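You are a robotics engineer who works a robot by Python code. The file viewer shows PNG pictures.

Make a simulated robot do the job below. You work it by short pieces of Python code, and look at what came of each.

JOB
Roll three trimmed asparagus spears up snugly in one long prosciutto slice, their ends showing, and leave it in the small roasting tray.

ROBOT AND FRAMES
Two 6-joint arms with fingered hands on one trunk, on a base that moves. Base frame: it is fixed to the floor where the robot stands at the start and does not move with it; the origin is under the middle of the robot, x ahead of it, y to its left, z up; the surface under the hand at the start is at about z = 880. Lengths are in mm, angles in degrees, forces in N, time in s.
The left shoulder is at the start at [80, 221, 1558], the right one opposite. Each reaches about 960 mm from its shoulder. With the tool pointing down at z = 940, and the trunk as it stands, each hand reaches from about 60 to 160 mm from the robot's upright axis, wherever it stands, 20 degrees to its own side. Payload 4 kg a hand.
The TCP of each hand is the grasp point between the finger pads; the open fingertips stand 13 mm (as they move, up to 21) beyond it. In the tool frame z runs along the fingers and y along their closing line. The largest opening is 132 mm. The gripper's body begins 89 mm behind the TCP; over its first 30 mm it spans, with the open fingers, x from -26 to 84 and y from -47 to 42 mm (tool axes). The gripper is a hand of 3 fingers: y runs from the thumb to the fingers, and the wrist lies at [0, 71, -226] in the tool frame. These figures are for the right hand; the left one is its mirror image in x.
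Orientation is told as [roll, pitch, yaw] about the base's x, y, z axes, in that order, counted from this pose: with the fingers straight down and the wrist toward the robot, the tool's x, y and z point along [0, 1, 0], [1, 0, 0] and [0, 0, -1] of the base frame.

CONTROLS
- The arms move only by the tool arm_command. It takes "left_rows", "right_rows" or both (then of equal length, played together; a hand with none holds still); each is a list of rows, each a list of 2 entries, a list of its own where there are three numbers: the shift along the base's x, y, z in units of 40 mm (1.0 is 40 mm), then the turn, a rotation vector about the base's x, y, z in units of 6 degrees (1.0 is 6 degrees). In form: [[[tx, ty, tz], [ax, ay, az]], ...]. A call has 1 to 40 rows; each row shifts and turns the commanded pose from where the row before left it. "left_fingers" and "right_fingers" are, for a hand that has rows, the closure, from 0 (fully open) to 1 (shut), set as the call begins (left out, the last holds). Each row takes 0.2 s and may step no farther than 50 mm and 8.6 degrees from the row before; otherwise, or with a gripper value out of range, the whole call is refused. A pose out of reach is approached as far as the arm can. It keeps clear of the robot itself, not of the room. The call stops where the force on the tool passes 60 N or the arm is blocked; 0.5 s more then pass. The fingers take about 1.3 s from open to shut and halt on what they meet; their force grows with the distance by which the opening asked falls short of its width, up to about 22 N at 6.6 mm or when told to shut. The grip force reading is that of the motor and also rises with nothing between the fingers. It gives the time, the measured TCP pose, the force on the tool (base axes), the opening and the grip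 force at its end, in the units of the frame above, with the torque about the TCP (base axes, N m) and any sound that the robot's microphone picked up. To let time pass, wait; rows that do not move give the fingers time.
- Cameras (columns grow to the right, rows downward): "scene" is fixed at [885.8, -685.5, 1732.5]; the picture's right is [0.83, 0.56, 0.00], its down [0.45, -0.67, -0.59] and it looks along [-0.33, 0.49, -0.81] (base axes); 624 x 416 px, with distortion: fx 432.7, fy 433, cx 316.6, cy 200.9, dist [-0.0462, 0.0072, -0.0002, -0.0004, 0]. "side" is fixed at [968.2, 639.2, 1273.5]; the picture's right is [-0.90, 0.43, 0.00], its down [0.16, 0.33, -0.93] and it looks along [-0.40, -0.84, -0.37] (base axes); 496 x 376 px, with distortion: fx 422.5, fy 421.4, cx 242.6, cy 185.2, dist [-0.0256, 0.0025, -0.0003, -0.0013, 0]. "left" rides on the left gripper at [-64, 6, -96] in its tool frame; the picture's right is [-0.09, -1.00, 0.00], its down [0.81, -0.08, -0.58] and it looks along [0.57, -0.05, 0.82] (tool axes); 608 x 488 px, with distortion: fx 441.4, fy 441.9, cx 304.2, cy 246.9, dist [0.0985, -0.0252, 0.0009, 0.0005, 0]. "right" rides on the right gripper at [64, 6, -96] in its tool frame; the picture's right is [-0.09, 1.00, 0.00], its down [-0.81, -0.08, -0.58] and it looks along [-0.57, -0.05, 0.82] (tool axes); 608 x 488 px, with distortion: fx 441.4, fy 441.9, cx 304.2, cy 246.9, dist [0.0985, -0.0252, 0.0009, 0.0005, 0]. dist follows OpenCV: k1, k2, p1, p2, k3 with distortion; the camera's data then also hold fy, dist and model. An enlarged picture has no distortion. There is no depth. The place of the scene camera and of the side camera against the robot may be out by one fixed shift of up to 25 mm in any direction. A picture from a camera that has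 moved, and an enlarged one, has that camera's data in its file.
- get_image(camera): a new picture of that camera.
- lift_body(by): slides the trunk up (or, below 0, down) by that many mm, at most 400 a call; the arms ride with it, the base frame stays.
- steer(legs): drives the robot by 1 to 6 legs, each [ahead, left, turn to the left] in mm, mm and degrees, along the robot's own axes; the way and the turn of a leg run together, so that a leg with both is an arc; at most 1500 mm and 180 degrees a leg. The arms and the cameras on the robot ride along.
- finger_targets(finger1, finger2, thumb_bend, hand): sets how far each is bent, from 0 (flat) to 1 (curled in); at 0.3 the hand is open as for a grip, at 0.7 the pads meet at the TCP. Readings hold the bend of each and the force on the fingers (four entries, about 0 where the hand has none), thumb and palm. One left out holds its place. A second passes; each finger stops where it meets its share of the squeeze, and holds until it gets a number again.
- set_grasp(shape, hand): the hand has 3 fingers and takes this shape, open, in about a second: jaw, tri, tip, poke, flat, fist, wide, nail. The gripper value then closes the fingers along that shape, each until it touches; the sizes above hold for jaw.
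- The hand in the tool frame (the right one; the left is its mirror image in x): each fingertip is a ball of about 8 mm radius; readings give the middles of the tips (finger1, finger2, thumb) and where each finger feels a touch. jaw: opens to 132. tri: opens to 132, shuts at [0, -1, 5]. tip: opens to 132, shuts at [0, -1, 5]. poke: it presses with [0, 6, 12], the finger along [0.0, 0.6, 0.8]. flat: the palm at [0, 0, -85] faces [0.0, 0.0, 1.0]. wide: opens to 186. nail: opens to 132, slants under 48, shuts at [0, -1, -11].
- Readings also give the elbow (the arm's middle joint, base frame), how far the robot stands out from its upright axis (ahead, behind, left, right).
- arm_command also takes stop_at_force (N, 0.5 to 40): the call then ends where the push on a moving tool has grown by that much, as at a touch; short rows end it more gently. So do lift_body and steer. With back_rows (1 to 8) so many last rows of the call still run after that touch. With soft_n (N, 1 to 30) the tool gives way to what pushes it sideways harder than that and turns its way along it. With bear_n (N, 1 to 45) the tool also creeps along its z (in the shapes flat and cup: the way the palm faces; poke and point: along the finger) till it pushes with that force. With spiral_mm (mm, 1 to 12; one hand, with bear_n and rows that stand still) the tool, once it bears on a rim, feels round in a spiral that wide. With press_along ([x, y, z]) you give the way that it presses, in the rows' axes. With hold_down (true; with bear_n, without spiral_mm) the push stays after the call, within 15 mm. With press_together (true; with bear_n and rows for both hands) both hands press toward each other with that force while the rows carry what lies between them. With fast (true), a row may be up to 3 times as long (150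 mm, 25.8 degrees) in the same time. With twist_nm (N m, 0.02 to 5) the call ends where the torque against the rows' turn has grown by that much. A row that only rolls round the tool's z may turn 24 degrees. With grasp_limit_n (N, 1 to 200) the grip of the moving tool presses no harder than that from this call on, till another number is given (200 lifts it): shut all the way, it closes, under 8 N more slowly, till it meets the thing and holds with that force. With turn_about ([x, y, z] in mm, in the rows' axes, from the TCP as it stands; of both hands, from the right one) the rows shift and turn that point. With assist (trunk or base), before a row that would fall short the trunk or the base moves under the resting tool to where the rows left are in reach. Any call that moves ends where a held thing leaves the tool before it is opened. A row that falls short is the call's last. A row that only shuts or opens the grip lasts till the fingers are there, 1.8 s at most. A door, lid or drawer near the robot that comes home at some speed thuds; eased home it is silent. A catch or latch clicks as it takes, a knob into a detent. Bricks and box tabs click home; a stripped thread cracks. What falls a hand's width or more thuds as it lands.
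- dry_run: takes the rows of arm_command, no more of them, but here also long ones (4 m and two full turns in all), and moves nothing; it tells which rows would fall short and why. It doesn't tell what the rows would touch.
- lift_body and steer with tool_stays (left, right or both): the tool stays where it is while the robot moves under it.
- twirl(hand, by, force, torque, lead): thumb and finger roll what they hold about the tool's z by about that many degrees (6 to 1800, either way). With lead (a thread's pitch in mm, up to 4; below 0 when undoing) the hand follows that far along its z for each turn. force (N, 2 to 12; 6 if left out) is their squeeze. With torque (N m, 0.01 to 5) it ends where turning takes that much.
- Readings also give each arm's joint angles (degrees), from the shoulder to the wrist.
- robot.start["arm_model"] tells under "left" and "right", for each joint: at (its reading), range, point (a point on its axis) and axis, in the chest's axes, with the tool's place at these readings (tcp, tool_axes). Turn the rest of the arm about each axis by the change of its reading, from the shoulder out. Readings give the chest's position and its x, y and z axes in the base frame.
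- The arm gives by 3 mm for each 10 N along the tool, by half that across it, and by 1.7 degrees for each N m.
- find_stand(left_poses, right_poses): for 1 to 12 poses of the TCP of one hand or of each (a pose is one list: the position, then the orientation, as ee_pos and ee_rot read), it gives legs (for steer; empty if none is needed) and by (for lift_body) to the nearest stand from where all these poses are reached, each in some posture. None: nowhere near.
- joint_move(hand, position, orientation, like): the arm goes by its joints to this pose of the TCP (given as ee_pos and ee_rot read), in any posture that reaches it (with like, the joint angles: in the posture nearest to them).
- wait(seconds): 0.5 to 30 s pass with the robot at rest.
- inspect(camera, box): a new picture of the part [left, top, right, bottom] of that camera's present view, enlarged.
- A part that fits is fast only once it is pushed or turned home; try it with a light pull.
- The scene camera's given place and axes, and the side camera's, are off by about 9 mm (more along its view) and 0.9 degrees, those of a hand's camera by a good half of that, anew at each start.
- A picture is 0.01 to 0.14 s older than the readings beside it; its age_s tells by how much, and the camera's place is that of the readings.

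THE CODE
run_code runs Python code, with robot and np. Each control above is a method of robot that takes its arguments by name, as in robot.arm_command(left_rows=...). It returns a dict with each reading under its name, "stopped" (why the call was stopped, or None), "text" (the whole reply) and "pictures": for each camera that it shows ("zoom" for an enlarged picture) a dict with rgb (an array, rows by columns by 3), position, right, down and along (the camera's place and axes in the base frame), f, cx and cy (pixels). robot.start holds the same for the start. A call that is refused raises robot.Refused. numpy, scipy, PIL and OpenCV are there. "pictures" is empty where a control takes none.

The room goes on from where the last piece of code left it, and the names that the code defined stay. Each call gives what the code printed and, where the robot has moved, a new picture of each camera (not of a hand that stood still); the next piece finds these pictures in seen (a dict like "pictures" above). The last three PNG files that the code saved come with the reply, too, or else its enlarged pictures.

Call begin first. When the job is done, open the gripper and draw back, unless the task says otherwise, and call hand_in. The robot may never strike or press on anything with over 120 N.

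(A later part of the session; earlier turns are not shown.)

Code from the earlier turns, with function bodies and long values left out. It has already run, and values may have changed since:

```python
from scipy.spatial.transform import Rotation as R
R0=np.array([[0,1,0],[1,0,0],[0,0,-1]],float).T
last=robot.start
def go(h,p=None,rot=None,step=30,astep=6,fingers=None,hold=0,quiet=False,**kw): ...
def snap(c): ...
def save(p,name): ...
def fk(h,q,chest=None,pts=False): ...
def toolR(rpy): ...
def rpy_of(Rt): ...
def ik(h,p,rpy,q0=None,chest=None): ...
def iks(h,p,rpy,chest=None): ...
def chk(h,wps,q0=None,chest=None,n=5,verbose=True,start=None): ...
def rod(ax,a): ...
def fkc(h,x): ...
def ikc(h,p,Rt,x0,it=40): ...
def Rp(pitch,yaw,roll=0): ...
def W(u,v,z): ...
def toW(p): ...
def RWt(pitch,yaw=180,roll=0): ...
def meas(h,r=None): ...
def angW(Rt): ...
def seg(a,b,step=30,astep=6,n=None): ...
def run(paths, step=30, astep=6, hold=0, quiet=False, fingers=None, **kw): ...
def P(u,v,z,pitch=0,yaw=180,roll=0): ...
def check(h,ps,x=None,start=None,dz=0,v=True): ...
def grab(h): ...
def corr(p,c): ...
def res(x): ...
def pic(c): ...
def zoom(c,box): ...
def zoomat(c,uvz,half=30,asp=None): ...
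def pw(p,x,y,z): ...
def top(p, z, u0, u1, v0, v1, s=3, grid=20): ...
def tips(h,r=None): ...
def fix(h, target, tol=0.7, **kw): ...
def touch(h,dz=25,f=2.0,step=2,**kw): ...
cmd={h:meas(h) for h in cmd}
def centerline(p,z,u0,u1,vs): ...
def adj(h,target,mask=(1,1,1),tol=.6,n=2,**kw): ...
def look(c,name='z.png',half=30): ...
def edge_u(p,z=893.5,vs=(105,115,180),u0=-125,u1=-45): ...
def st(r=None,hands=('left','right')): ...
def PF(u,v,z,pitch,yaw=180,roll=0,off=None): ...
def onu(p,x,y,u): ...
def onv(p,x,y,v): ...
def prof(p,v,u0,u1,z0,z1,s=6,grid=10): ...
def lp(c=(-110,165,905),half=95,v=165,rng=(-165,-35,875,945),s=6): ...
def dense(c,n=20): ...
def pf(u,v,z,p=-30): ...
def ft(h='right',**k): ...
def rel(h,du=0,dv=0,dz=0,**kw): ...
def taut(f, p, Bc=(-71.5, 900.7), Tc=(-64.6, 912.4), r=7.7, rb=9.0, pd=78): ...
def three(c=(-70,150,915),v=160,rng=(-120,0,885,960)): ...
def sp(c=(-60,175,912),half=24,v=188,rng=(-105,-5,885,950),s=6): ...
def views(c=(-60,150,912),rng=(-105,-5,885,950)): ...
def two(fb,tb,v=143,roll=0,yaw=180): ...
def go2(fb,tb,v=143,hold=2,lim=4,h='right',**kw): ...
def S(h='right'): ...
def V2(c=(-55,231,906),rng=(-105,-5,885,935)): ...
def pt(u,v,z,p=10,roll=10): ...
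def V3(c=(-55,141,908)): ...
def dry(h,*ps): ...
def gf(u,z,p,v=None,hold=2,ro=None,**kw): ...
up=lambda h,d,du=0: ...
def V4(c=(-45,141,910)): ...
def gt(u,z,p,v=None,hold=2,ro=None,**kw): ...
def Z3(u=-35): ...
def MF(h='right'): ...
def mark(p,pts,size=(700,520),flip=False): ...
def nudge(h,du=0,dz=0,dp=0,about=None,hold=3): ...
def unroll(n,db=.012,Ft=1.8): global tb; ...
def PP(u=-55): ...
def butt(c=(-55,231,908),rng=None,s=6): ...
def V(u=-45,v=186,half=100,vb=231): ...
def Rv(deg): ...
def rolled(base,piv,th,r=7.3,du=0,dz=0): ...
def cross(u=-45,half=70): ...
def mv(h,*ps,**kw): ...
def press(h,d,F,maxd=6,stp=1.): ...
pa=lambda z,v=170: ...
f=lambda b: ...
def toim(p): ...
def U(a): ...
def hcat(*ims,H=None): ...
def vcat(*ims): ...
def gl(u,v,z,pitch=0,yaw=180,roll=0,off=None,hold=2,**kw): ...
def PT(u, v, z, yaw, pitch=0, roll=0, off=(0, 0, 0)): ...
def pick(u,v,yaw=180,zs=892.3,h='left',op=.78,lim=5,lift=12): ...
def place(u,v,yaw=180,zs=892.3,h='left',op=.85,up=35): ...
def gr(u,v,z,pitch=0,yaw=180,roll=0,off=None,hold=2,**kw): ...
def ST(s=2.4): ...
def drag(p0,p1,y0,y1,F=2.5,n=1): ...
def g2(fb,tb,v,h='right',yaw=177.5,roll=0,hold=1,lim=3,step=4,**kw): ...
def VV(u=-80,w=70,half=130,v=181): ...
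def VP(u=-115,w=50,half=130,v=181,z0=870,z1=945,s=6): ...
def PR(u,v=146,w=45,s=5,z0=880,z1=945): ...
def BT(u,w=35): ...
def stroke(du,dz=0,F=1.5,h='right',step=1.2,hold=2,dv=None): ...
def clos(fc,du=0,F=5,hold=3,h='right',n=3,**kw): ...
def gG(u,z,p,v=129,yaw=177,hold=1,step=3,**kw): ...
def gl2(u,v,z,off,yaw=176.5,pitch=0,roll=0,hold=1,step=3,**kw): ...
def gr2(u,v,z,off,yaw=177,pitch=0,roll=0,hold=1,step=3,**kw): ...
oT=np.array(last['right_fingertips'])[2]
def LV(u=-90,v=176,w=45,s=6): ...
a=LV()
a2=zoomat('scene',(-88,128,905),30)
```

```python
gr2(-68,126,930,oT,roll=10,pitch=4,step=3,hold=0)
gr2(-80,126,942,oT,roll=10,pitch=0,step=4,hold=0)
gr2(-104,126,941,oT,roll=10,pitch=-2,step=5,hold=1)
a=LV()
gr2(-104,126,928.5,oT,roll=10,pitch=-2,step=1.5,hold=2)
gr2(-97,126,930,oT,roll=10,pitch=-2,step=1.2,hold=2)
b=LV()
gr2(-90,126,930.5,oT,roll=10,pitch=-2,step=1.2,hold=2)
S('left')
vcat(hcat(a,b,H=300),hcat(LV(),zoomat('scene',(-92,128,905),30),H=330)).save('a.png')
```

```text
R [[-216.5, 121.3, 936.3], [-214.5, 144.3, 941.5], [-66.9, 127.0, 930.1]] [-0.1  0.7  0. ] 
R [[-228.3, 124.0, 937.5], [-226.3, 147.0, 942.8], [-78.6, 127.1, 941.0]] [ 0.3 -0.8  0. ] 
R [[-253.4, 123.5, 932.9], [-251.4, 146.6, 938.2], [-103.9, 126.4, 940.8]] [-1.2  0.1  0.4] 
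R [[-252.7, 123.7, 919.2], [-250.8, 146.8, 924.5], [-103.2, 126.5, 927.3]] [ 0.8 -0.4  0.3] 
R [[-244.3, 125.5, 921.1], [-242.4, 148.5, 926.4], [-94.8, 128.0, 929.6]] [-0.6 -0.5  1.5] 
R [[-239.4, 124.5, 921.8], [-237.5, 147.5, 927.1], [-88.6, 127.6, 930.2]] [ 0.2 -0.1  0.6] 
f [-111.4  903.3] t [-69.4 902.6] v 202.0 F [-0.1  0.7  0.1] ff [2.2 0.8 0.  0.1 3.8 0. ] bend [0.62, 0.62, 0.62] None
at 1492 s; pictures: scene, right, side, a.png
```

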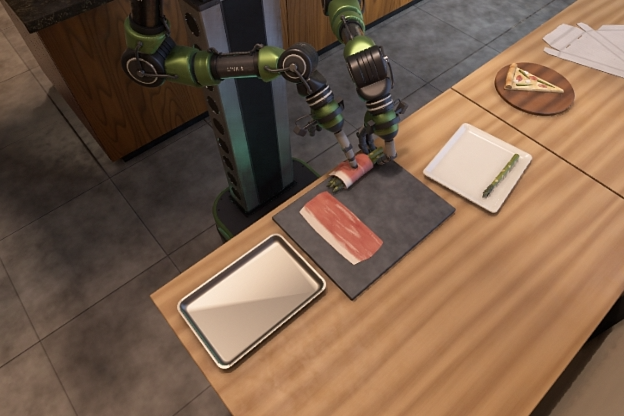

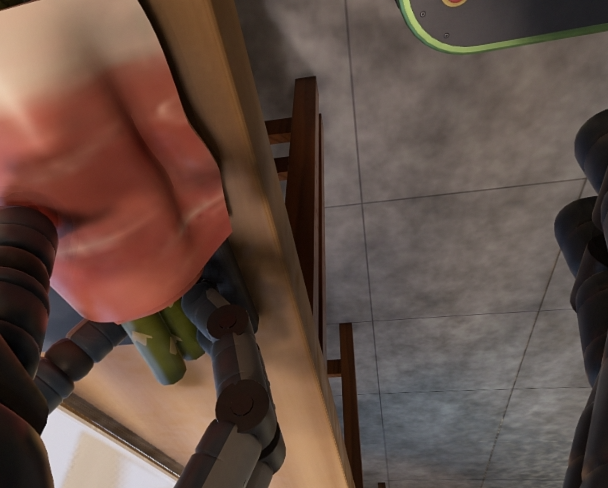

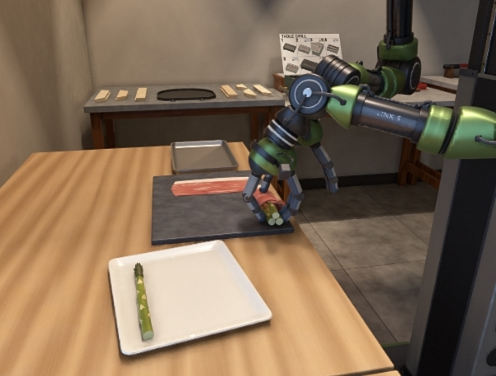

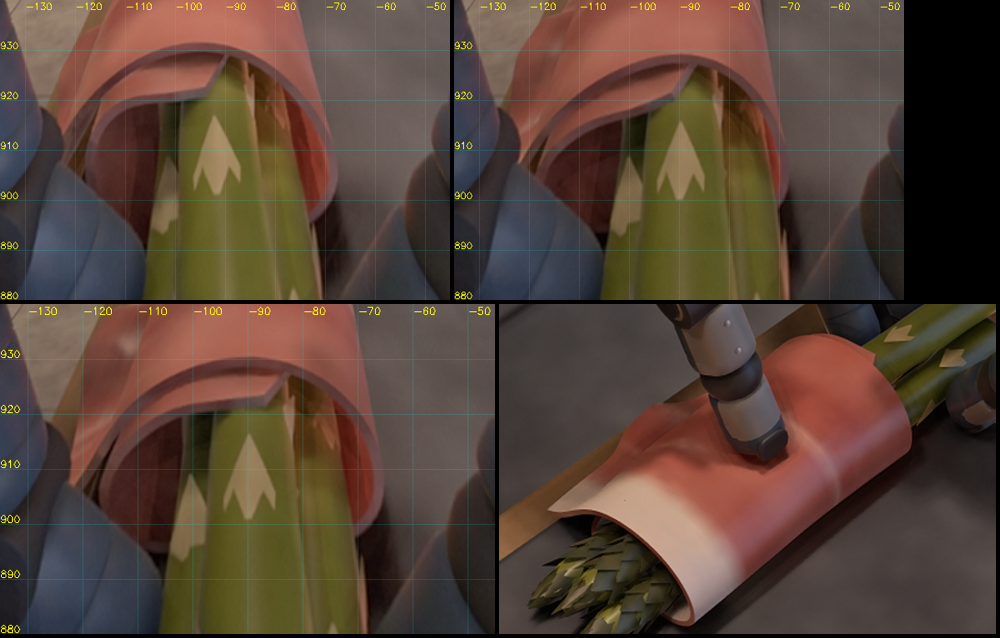

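```python
import time, inspect as _i
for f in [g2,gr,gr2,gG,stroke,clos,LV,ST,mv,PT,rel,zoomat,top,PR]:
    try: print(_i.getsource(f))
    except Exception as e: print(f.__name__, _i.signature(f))
print(S('left'));print(S('right'))
```

```text
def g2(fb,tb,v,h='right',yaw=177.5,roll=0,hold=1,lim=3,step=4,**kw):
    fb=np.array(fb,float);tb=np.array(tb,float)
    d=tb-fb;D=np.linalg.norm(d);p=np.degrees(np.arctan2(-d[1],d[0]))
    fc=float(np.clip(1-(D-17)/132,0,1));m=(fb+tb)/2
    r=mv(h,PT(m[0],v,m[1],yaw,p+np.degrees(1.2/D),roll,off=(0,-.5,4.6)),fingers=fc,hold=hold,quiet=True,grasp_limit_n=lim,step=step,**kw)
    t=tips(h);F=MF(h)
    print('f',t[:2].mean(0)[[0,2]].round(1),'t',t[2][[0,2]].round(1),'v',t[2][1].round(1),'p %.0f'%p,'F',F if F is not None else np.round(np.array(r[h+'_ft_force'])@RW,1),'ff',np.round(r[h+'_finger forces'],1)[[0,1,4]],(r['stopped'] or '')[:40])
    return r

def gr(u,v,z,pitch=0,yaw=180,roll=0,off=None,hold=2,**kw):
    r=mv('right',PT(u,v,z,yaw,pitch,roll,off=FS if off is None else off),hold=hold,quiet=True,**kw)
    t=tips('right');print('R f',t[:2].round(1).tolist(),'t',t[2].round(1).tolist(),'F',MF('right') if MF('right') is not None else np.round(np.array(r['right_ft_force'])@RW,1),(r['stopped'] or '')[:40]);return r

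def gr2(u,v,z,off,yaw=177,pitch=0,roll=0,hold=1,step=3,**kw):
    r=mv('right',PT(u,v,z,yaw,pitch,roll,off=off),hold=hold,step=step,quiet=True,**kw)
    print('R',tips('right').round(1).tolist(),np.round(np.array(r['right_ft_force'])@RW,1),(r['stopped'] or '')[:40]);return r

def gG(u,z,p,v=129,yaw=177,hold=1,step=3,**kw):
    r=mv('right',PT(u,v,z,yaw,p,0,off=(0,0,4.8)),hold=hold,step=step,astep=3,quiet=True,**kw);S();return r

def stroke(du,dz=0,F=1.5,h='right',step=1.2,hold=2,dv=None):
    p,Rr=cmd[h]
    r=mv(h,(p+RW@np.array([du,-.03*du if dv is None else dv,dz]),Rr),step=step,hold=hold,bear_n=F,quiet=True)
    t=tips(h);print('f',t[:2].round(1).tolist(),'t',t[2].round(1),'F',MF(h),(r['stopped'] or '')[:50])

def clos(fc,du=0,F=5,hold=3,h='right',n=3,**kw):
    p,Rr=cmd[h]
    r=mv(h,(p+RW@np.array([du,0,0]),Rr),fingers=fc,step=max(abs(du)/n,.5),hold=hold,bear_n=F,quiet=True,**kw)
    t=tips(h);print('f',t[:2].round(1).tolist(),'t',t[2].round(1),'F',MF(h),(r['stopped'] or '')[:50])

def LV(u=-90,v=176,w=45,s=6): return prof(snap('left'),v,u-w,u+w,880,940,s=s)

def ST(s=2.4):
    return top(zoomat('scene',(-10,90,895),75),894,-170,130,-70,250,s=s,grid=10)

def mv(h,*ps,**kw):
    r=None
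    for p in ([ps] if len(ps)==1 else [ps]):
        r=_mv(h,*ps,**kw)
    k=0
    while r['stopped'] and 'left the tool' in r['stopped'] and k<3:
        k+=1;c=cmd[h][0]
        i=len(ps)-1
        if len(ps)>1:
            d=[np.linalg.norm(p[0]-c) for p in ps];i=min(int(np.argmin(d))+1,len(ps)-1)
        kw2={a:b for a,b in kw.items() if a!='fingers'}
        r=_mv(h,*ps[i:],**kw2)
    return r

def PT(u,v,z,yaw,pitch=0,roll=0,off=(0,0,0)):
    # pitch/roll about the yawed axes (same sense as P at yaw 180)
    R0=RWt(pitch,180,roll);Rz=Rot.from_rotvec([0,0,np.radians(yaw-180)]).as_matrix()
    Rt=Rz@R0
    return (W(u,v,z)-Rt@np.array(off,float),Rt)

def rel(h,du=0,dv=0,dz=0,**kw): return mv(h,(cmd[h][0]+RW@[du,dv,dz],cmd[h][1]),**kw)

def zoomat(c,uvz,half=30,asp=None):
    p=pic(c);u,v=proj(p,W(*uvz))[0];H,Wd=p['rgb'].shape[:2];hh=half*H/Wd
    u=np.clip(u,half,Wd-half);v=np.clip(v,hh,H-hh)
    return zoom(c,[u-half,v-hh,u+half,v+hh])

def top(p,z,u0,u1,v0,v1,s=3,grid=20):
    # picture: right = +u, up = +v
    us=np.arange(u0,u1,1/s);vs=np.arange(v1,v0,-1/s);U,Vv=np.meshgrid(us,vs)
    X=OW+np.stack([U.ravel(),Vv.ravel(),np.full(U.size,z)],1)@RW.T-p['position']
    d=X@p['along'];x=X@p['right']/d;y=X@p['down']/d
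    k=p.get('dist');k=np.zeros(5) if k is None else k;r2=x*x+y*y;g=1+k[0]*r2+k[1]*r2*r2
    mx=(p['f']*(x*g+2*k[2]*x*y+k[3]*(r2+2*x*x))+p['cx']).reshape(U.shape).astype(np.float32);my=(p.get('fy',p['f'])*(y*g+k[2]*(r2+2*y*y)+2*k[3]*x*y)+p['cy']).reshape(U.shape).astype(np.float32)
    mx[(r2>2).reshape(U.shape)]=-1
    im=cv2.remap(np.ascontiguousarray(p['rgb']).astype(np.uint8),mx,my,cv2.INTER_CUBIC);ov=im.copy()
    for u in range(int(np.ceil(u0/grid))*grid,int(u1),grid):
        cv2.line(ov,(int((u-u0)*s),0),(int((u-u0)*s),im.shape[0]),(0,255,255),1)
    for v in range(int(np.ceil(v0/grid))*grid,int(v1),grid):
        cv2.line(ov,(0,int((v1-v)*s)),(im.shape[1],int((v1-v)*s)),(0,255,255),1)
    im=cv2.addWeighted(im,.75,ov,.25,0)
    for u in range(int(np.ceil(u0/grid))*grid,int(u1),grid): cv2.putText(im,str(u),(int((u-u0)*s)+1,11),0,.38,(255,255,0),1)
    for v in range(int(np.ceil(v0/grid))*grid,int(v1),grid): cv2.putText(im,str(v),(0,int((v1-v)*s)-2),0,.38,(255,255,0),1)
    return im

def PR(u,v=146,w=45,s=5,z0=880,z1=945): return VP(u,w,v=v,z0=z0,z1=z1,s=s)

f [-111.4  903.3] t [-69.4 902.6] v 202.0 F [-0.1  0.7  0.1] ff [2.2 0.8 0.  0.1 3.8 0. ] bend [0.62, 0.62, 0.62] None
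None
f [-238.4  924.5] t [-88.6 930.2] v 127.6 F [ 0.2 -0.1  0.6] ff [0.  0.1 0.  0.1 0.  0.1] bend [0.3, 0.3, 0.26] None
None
at 1492 s; pictures: none, as the robot has not moved
```

```python
a=LV();b=ST();c=zoomat('side',(-92,130,905),45)['rgb'];d=snap('right')['rgb']
hcat(a,b,H=600).save('a.png')
hcat(c,d,snap('left')['rgb'],H=480).save('b.png')
```

```text
at 1492 s; pictures: a.png, b.png
```

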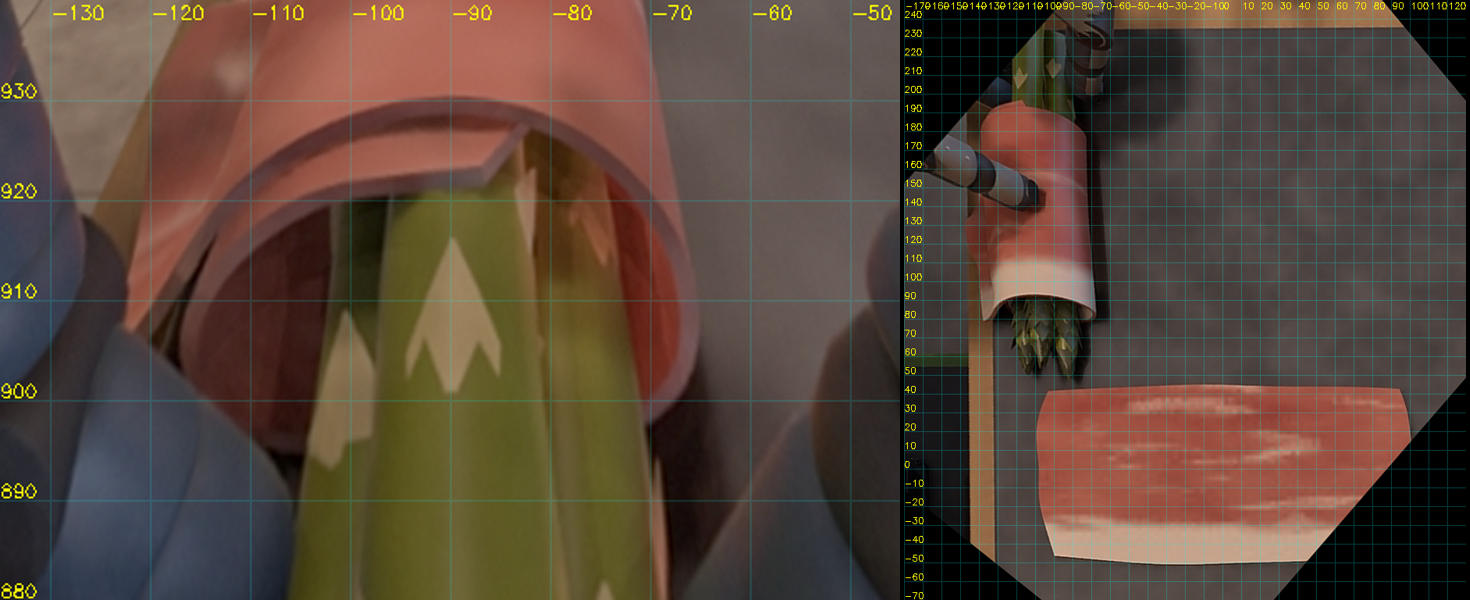

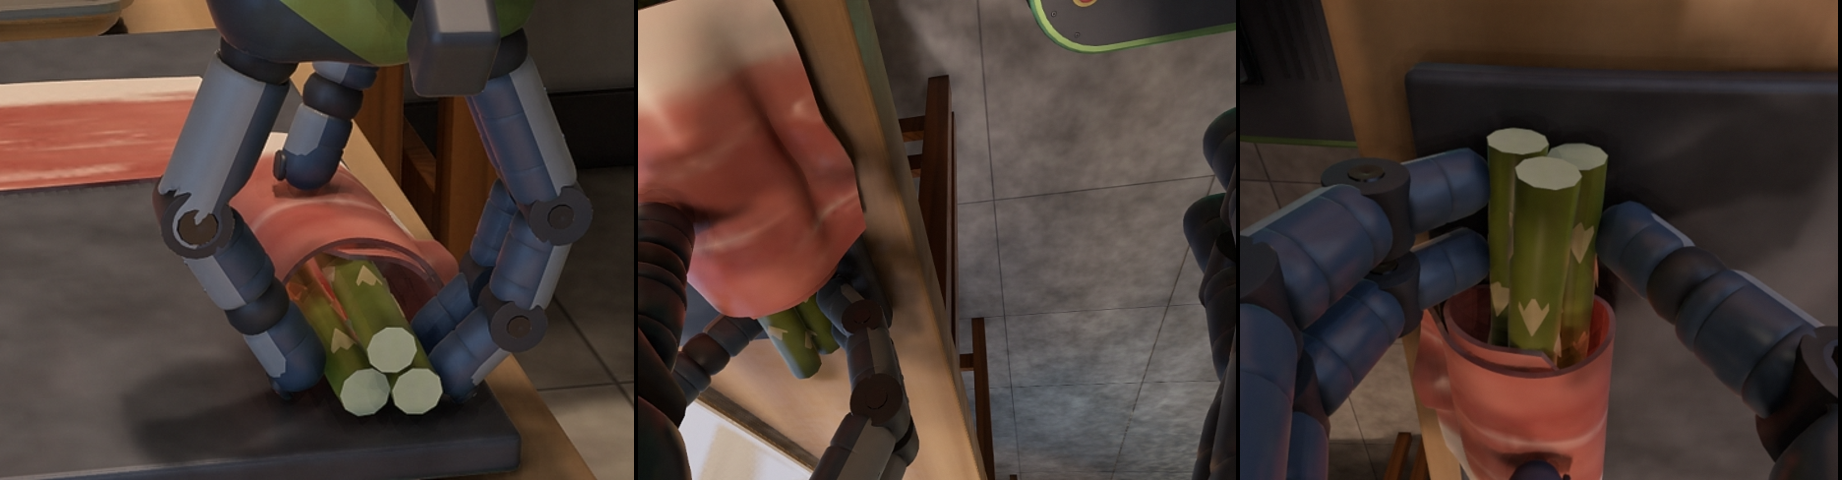

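```python
pr=snap('right');ps=zoomat('scene',(-110,125,900),32)
print(toW(pr['position']),toW(ps['position']))
ims=[]
for z in (897,905):
    ims+= [top(pr,z,-160,-90,60,190,s=5,grid=10),top(ps,z,-160,-90,60,190,s=5,grid=10)]
hcat(*ims,H=650).save('a.png')
hcat(ps['rgb'],pr['rgb'],H=600).save('b.png')
```

```text
[-177.9   51.8 1014.9] [ 369.9 -380.4 1725.4]
at 1492 s; pictures: a.png, b.png
```

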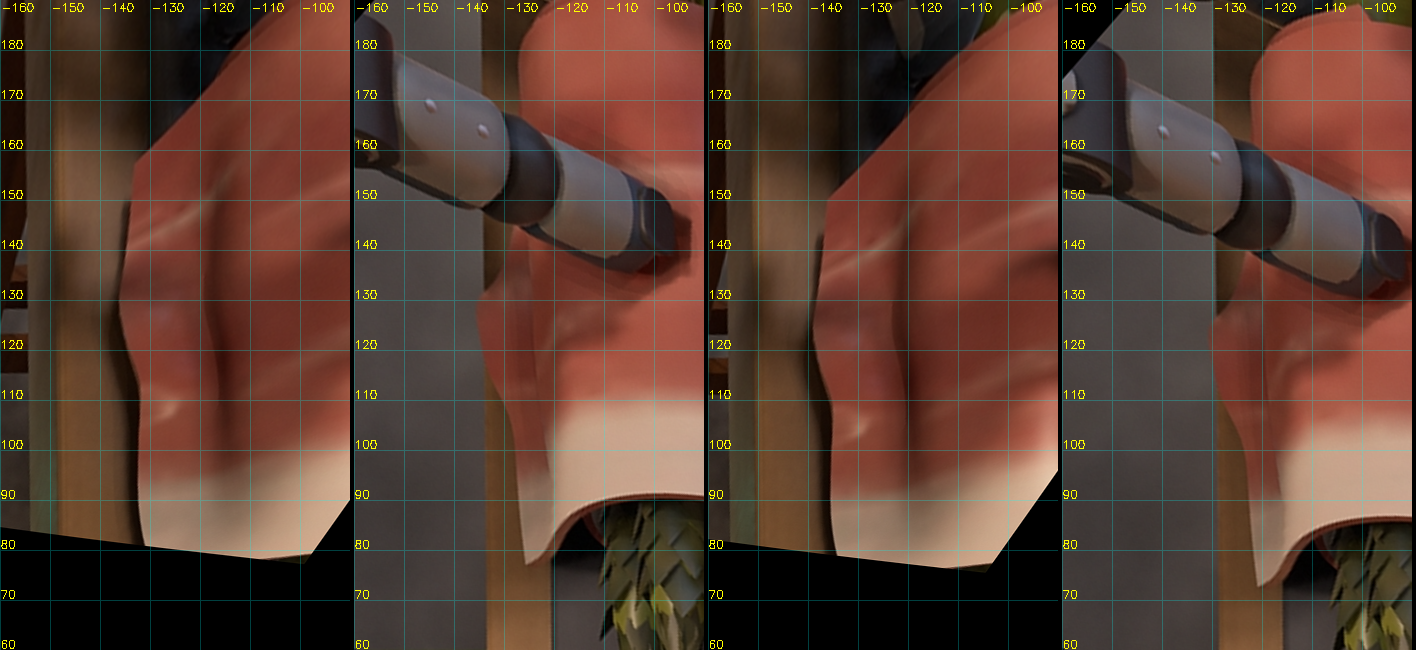

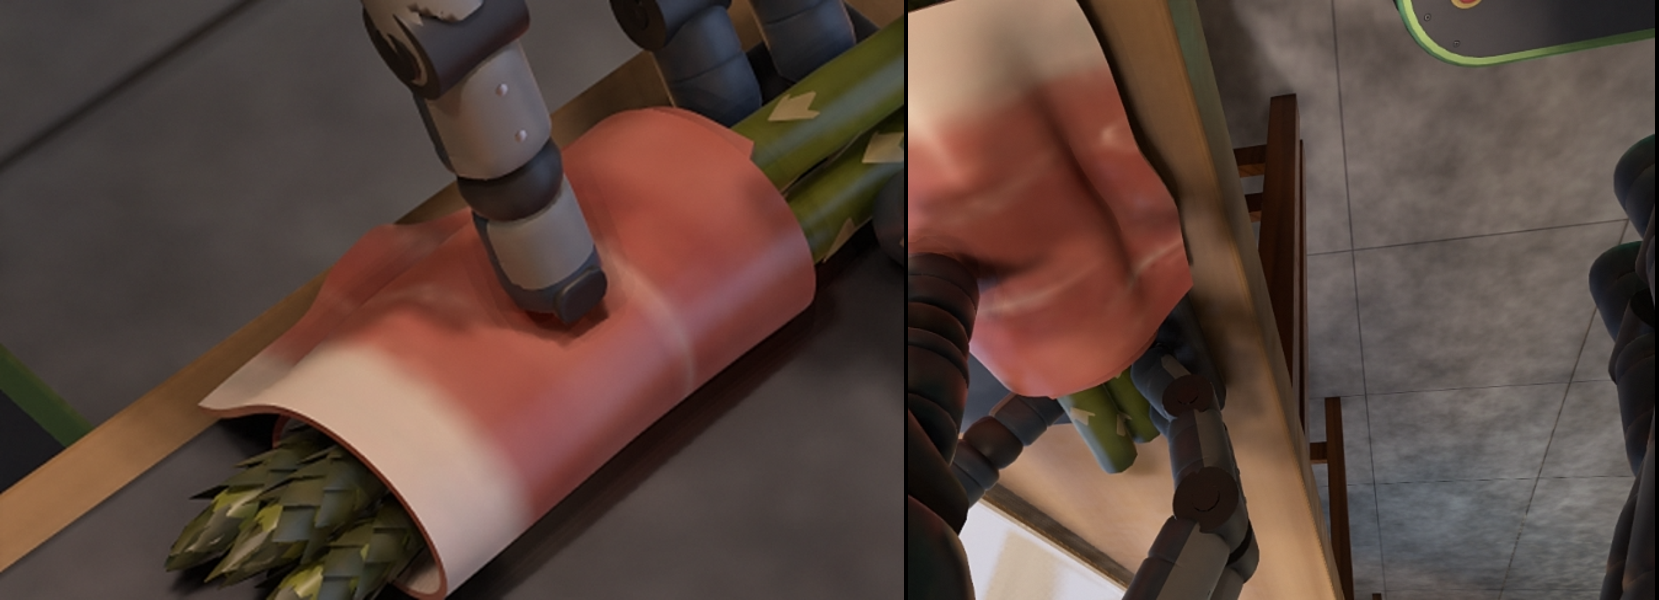

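```python
t=tips('right');print(t.round(1))
f0=t[:2].mean(0)[[0,2]];tb=np.array([-88.6,930.0])
f1=np.array([-162,895.])
print(check('right',[PT(-125,127.6,912,177.5,-25,5,off=(0,-.5,4.6))]))
N=10
for i in range(1,N+1):
    a=i/N
    r=g2(f0*(1-a)+f1*a,tb,127.6,roll=10-5*a,hold=2,lim=5)
    Fz=MF('right')
    if Fz is not None:
        if Fz[2]>1.5: tb[1]+=.5
        if Fz[2]>5: break
hcat(LV(),snap('right')['rgb'],zoomat('scene',(-110,125,900),32)['rgb'],H=480).save('a.png')
```

```text
[[-239.4  124.5  921.8]
 [-237.5  147.5  927.1]
 [ -88.6  127.6  930.2]]
right [-127.4  127.4  915.9] [-25.2 177.2   3.8] q [ -50.8  -24.3  113.7  -59.3  -54.9 -102.9] err 0.0
(array([ -50.8,  -24.3,  113.7,  -59.3,  -54.9, -102.9]), np.float64(0.0012695096225999337))
f [-226.8  920.4] t [-91.  927.8] v 124.7 p -3 F [0.2 0.1 1.4] ff [0.1 0.  0.1] 
f [-222.3  917.5] t [-90.5 929.3] v 124.4 p -5 F [-0.   0.2  1.2] ff [0.1 0.  0.1] 
f [-215.6  915.6] t [-88. 930.] v 126.2 p -6 F [ 0.  -0.6  0.8] ff [0. 0. 0.] 
f [-208.3  912.1] t [-88.7 929.5] v 124.9 p -8 F [ 0.  -0.7  1.5] ff [0.1 0.  0. ] 
f [-200.3  910.4] t [-88.9 930.2] v 126.7 p -10 F [ 0.3 -0.2  0.8] ff [0. 0. 0.] 
f [-193.   907.6] t [-89.2 929.2] v 126.5 p -13 F [ 0.1 -0.5  0.9] ff [0. 0. 0.] 
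f [-184.6  904.6] t [-88.3 929.1] v 125.7 p -15 F [-0.1 -0.   1. ] ff [0.  0.1 0.1] 
f [-177.   901.3] t [-89.8 930.1] v 126.3 p -18 F [ 0.3 -0.3  1. ] ff [0.  0.  0.1] 
f [-169.2  897.3] t [-88.3 930.2] v 126.7 p -22 F [ 0.2 -0.8  1. ] ff [0.1 0.1 0.1] 
f [-160.7  895. ] t [-87.7 929.2] v 128.1 p -25 F [ 0.3 -0.2  1.5] ff [0.  0.1 0. ]
at 1504 s; pictures: scene, right, side
```

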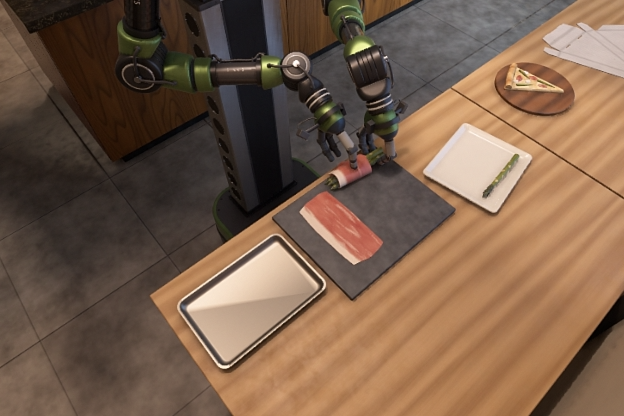

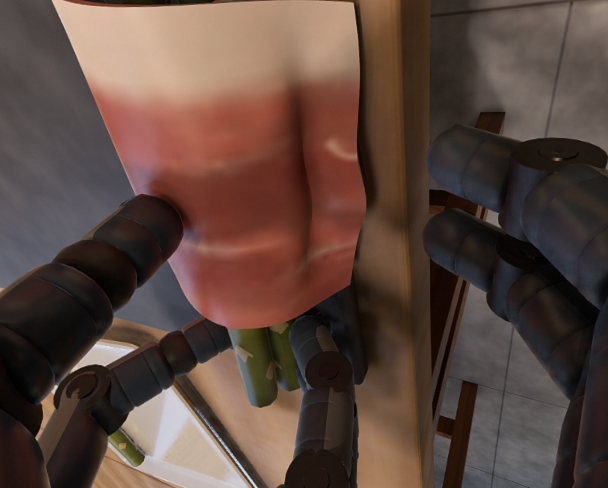

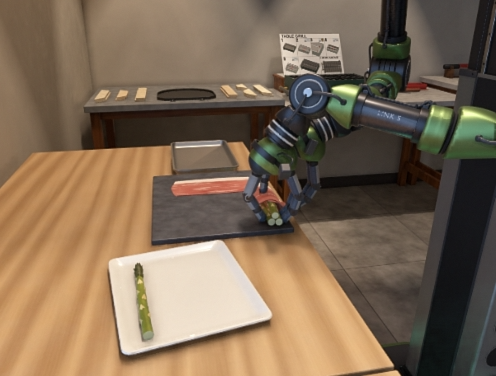

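```python
def RV(v=77,u=-95,w=50,s=6,z0=880,z1=940): return prof(snap('right'),v,u-w,u+w,z0,z1,s=s)
def SV(v=77,u=-95,w=50,s=6): return prof(zoomat('scene',(u,100,905),28),v,u-w,u+w,880,940,s=s)
def VIEW(u=-95):
    a=LV(u,176,50,6);b=SV(77,u);c=snap('right')['rgb'];d=prof(zoomat('side',(u,176,905),30),176,u-50,u+50,880,940,s=6)
    hcat(vcat(a,b),vcat(d,prof(snap('right'),126,u-50,u+50,880,940,s=6)),c,H=720).save('a.png')
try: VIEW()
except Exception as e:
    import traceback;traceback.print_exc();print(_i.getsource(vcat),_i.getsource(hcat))
```

```text
at 1504 s; pictures: none, as the robot has not moved
```

```python
import os
print(os.getcwd(),[(f,os.path.getsize(f),time.time()-os.path.getmtime(f)) for f in os.listdir('.') if f.endswith('.png')][:20])
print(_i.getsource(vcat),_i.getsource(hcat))
```

```text
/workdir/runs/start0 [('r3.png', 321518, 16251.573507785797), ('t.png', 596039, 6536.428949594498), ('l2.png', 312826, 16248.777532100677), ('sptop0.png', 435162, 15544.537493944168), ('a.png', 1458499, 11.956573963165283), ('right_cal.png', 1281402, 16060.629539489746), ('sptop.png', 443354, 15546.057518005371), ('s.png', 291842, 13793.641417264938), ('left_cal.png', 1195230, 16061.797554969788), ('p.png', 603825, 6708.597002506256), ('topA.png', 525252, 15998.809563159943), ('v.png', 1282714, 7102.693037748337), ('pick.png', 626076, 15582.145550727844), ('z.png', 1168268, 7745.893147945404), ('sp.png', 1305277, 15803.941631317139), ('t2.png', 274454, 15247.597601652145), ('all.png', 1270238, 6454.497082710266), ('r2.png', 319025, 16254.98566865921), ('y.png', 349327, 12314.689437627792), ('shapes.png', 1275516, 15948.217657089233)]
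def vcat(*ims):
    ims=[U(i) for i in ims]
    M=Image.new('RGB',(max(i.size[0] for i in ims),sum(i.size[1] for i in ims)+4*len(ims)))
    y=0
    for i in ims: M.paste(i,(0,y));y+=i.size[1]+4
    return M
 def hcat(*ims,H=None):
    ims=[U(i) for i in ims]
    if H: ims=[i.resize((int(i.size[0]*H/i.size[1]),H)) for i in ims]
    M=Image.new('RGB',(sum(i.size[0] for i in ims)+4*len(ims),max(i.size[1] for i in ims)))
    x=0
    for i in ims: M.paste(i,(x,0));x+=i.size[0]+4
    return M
at 1504 s; pictures: none, as the robot has not moved
```

View /workdir/runs/start0/a.png

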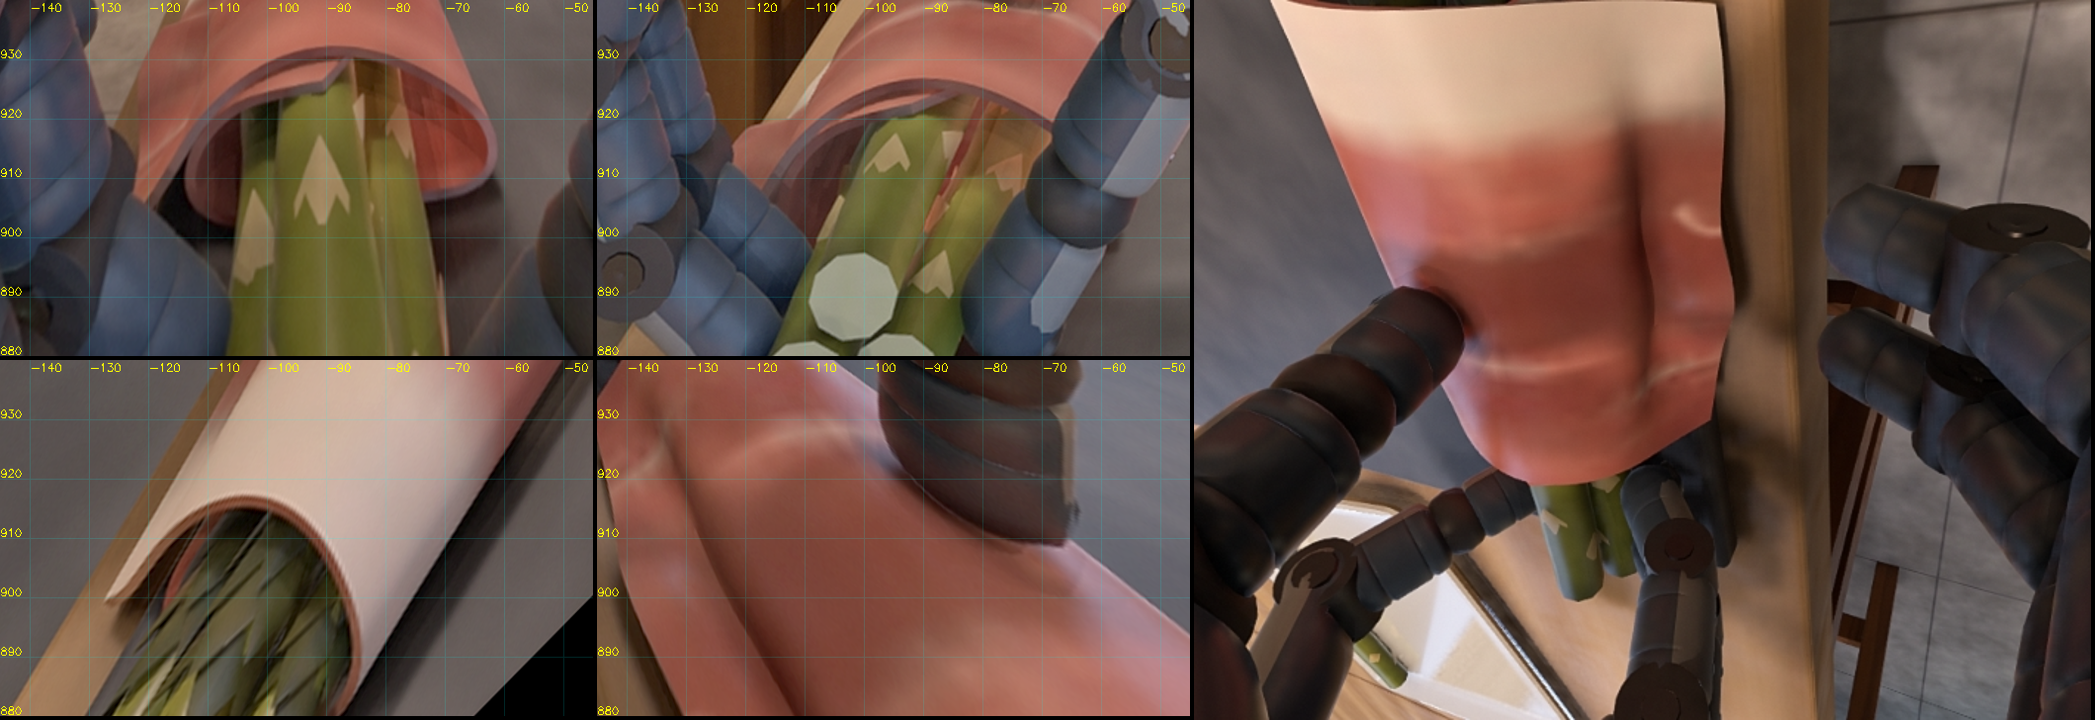

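```python
def VIEW(u=-95):
    a=LV(u,176,50,6);b=SV(77,u);c=snap('right')['rgb'];d=prof(zoomat('side',(u,176,905),30),176,u-50,u+50,880,940,s=6)
    e=top(zoomat('scene',(u,130,905),45),905,u-60,u+50,30,230,s=3.6,grid=10)
    hcat(vcat(a,b),vcat(d,U(c).resize((448,360))),e,H=720).save('a.png')
Tc=np.array([-89.5,912.]);Rr_=18.0
for ph in (12,20,28,36):
    tb=Tc+Rr_*np.array([np.sin(np.radians(ph)),np.cos(np.radians(ph))])
    r=g2((-158+ph*.2,893.5),tb,127.6,roll=4,hold=2,lim=5)
    Fz=MF('right');n=Fz[0]*np.sin(np.radians(ph))+Fz[2]*np.cos(np.radians(ph))
    if n>2: Rr_+=.5
    if n<.6: Rr_-=.5
    if n>5: break
VIEW()
```

```text
f [-154.9  891.4] t [-84.1 927.2] v 127.7 p -27 F [ 0.2 -0.4  1.3] ff [0.1 0.  0. ] 
f [-153.4  893.5] t [-82.1 928.3] v 127.5 p -27 F [0.1 0.1 0.3] ff [0. 0. 0.] 
f [-151.8  892.5] t [-79.9 926.2] v 125.8 p -26 F [ 0.7 -0.2  0.2] ff [0. 0. 0.] 
f [-151.3  892.9] t [-78.9 924.5] v 125.5 p -24 F [-0.1 -0.1  0.3] ff [0.  0.1 0. ]
at 1507 s; pictures: scene, right, side, a.png
```

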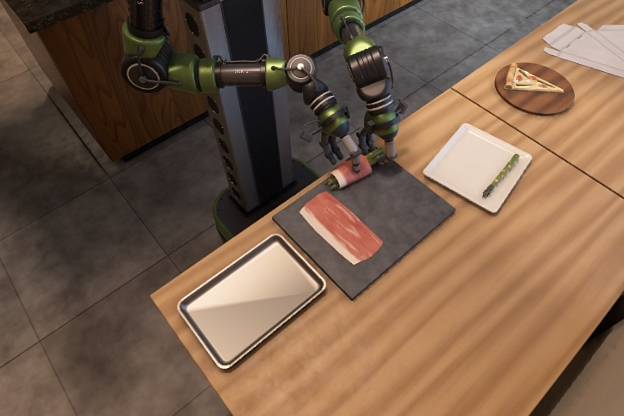

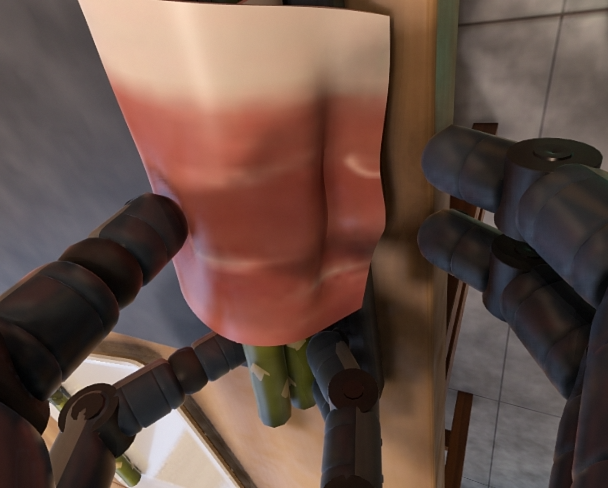

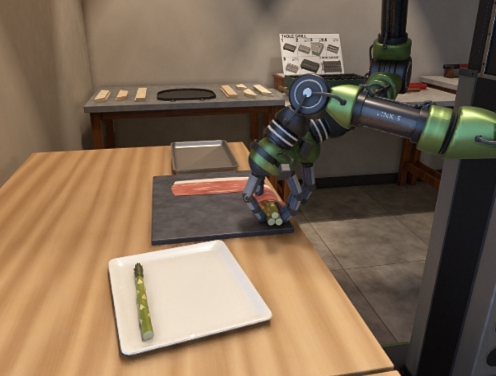

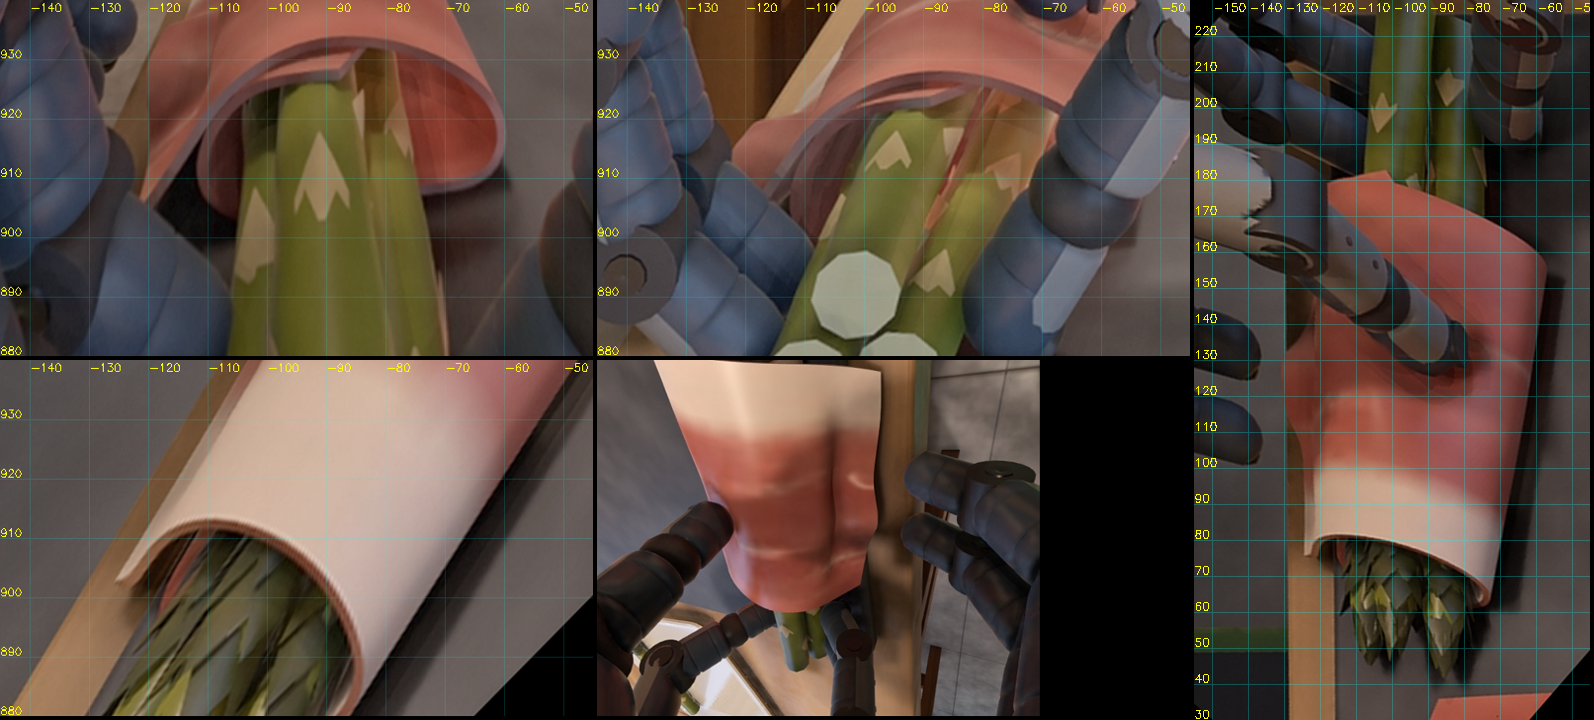

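```python
ps=zoomat('scene',(-95,120,905),42)
hcat(ps['rgb'],top(ps,900,-150,-40,20,230,s=3.4,grid=10),H=714).save('a.png')
hcat(snap('left')['rgb'],zoomat('side',(-92,150,905),35)['rgb'],H=600).save('b.png')
S('left');S('right');print(tips('left').round(1))
```

```text
f [-109.6  902.6] t [-66.8 903.3] v 202.9 F [-0.5  0.5  0.7] ff [1.5 1.8 0.1 0.1 3.5 0. ] bend [0.62, 0.62, 0.62] None
f [-151.3  892.9] t [-78.9 924.5] v 125.5 F [ 0.4  0.3 -0.2] ff [0.  0.1 0.  0.1 0.  0. ] bend [0.51, 0.51, 0.52] None
[[-108.8  218.2  902.7]
 [-110.3  193.6  902.5]
 [ -66.8  202.9  903.3]]
at 1507 s; pictures: a.png, b.png
```

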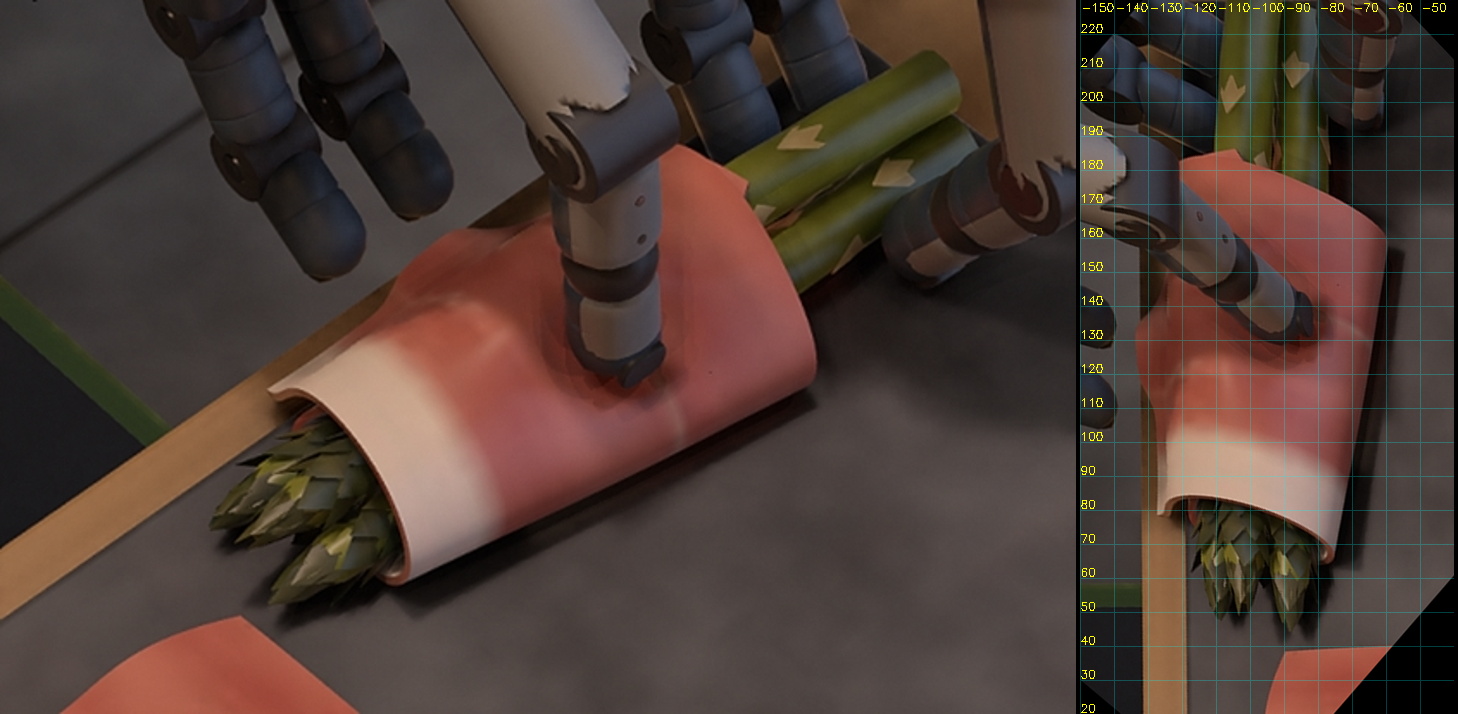

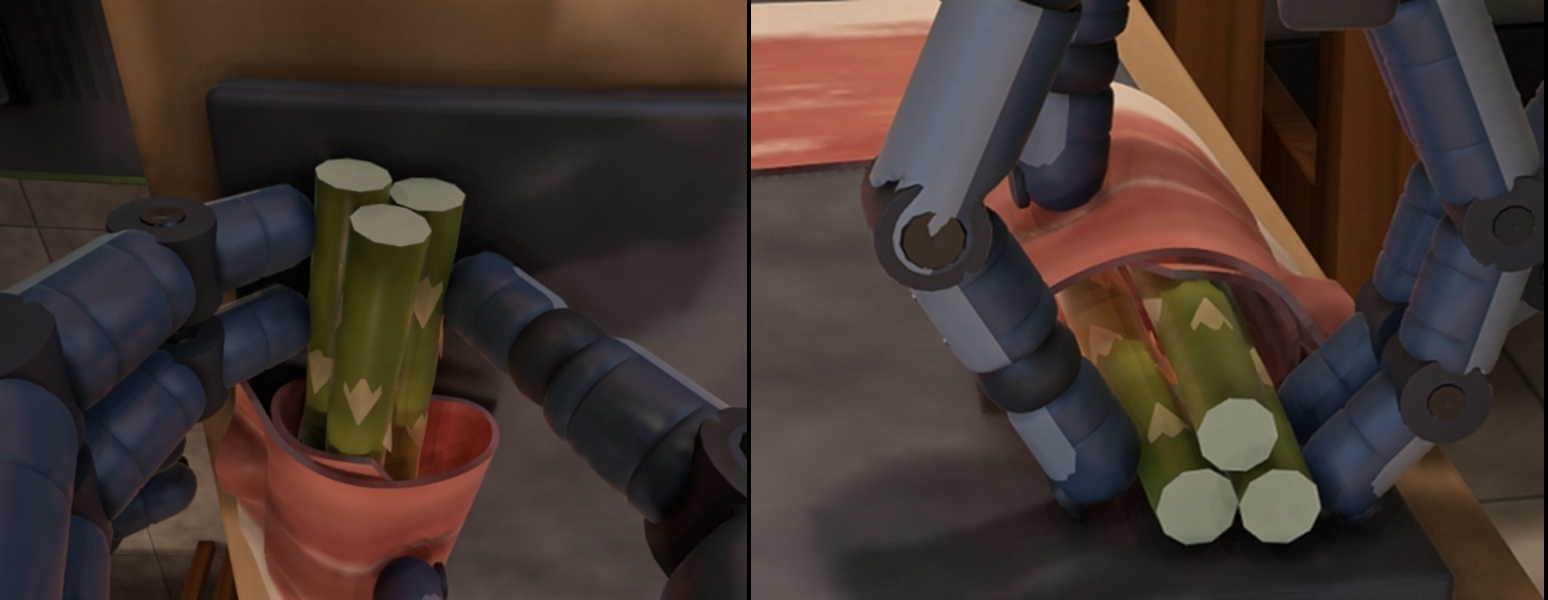

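```python
oTL=np.array([0,-75,4.1])
def rowsfor(h,ps):
    rows=[];c=cmd[h]
    for p in ps:
        rows+=seg(c,p,n=1);c=p
    return rows
Lp=[(cmd['left'][0]+[0,0,45],cmd['left'][1]),PT(-95,165,965,175,0,-30,off=oTL),PT(-95,140,933,175,0,-30,off=oTL)]
Rp=[cmd['right'],PT(-112,116,911,174,-40,4,off=(0,-.5,4.6)),PT(-94,116,904,174,0,4,off=(0,-.5,4.6))]
print(robot.dry_run(left_rows=rowsfor('left',Lp),right_rows=rowsfor('right',Rp))['text'])
a0=zoomat('side',(-88,215,905),25)['rgb']
r=g2((-111.5,901.5),(-64.5,901.5),204,'left',yaw=176.5,hold=6,lim=5)
a1=zoomat('side',(-88,215,905),25)['rgb']
hcat(a0,a1,snap('left')['rgb'],H=450).save('a.png')
```

```text
every row is in reach
left fingertips at the last pose, as now bent (base frame): [[472.0, -20.0, 928.0], [465.0, -39.0, 940.0], [509.0, -44.0, 934.0]]
right fingertips at the last pose, as now bent (base frame): [[514.0, -81.0, 902.0], [522.0, -59.0, 904.0], [592.0, -98.0, 903.0]]
Traceback (most recent call last):
  File "code241", line 11, in <module>
    r=g2((-111.5,901.5),(-64.5,901.5),204,'left',yaw=176.5,hold=6,lim=5)
  File "code182", line 5, in g2
    r=mv(h,PT(m[0],v,m[1],yaw,p+np.degrees(1.2/D),roll,off=(0,-.5,4.6)),fingers=fc,hold=hold,quiet=True,grasp_limit_n=lim,step=step,**kw)
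           ~~^^^^^^^^^^^^^^^^^^^^^^^^^^^^^^^^^^^^^^^^^^^^^^^^^^^^^^^^^^
  File "code169", line 5, in PT
    R0=RWt(pitch,180,roll);Rz=Rot.from_rotvec([0,0,np.radians(yaw-180)]).as_matrix()
  File "code13", line 6, in RWt
    def RWt(pitch,yaw=180,roll=0): return RW@Rp(pitch,yaw,roll)
                                             ~~^^^^^^^^^^^^^^^^
TypeError: 'list' object is not callable
at 1507 s; pictures: scene, side, 2520_zoom.png
```

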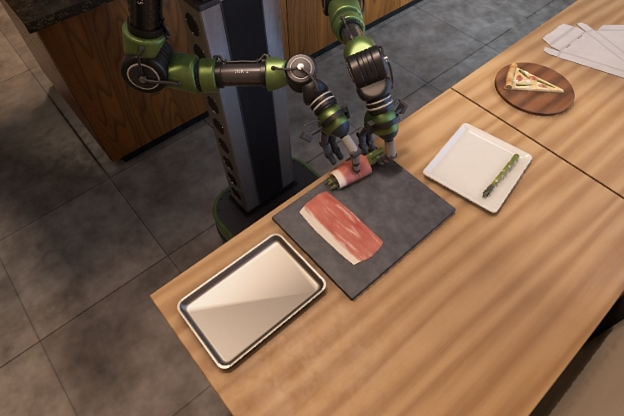

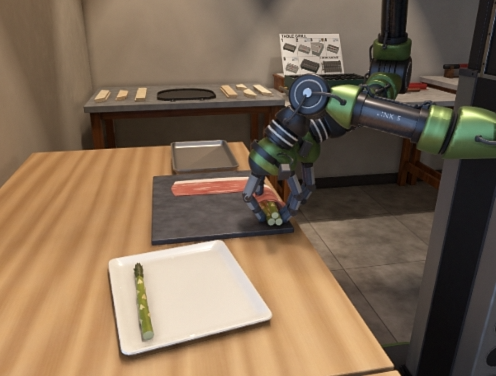

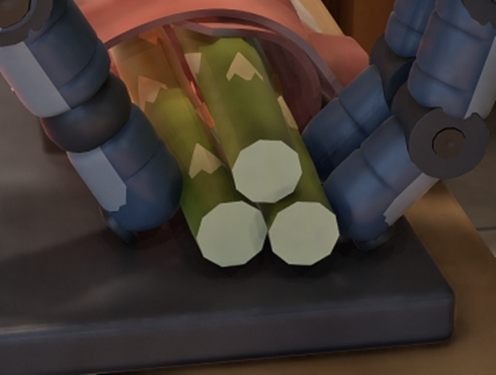

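```python
def Rp(pitch,yaw,roll=0): return (R.from_euler('x',roll,degrees=True)*R.from_euler('y',pitch,degrees=True)*R.from_euler('z',yaw,degrees=True)).as_matrix()@R0
q_=PT(-87.75,204,901.2,176.5,np.degrees(1.2/42.5),0,off=(0,-.5,4.6))
print(np.round(q_[0]-cmd['left'][0],2),np.abs(q_[1]-cmd['left'][1]).max())
if np.abs(q_[1]-cmd['left'][1]).max()<.03:
    a0=zoomat('side',(-88,215,905),25)['rgb']
    r=g2((-111.5,901.5),(-64.5,901.5),204,'left',yaw=176.5,hold=6,lim=5)
    a1=zoomat('side',(-88,215,905),25)['rgb']
    hcat(a0,a1,snap('left')['rgb'],H=450).save('a.png')
```

```text
[0. 0. 0.] 0.0
f [-114.   903.3] t [-66.3 902.7] v 201.4 p -0 F [0.  0.3 0.4] ff [0.  0.5 0.3]
at 1509 s; pictures: scene, left, side, a.png
```

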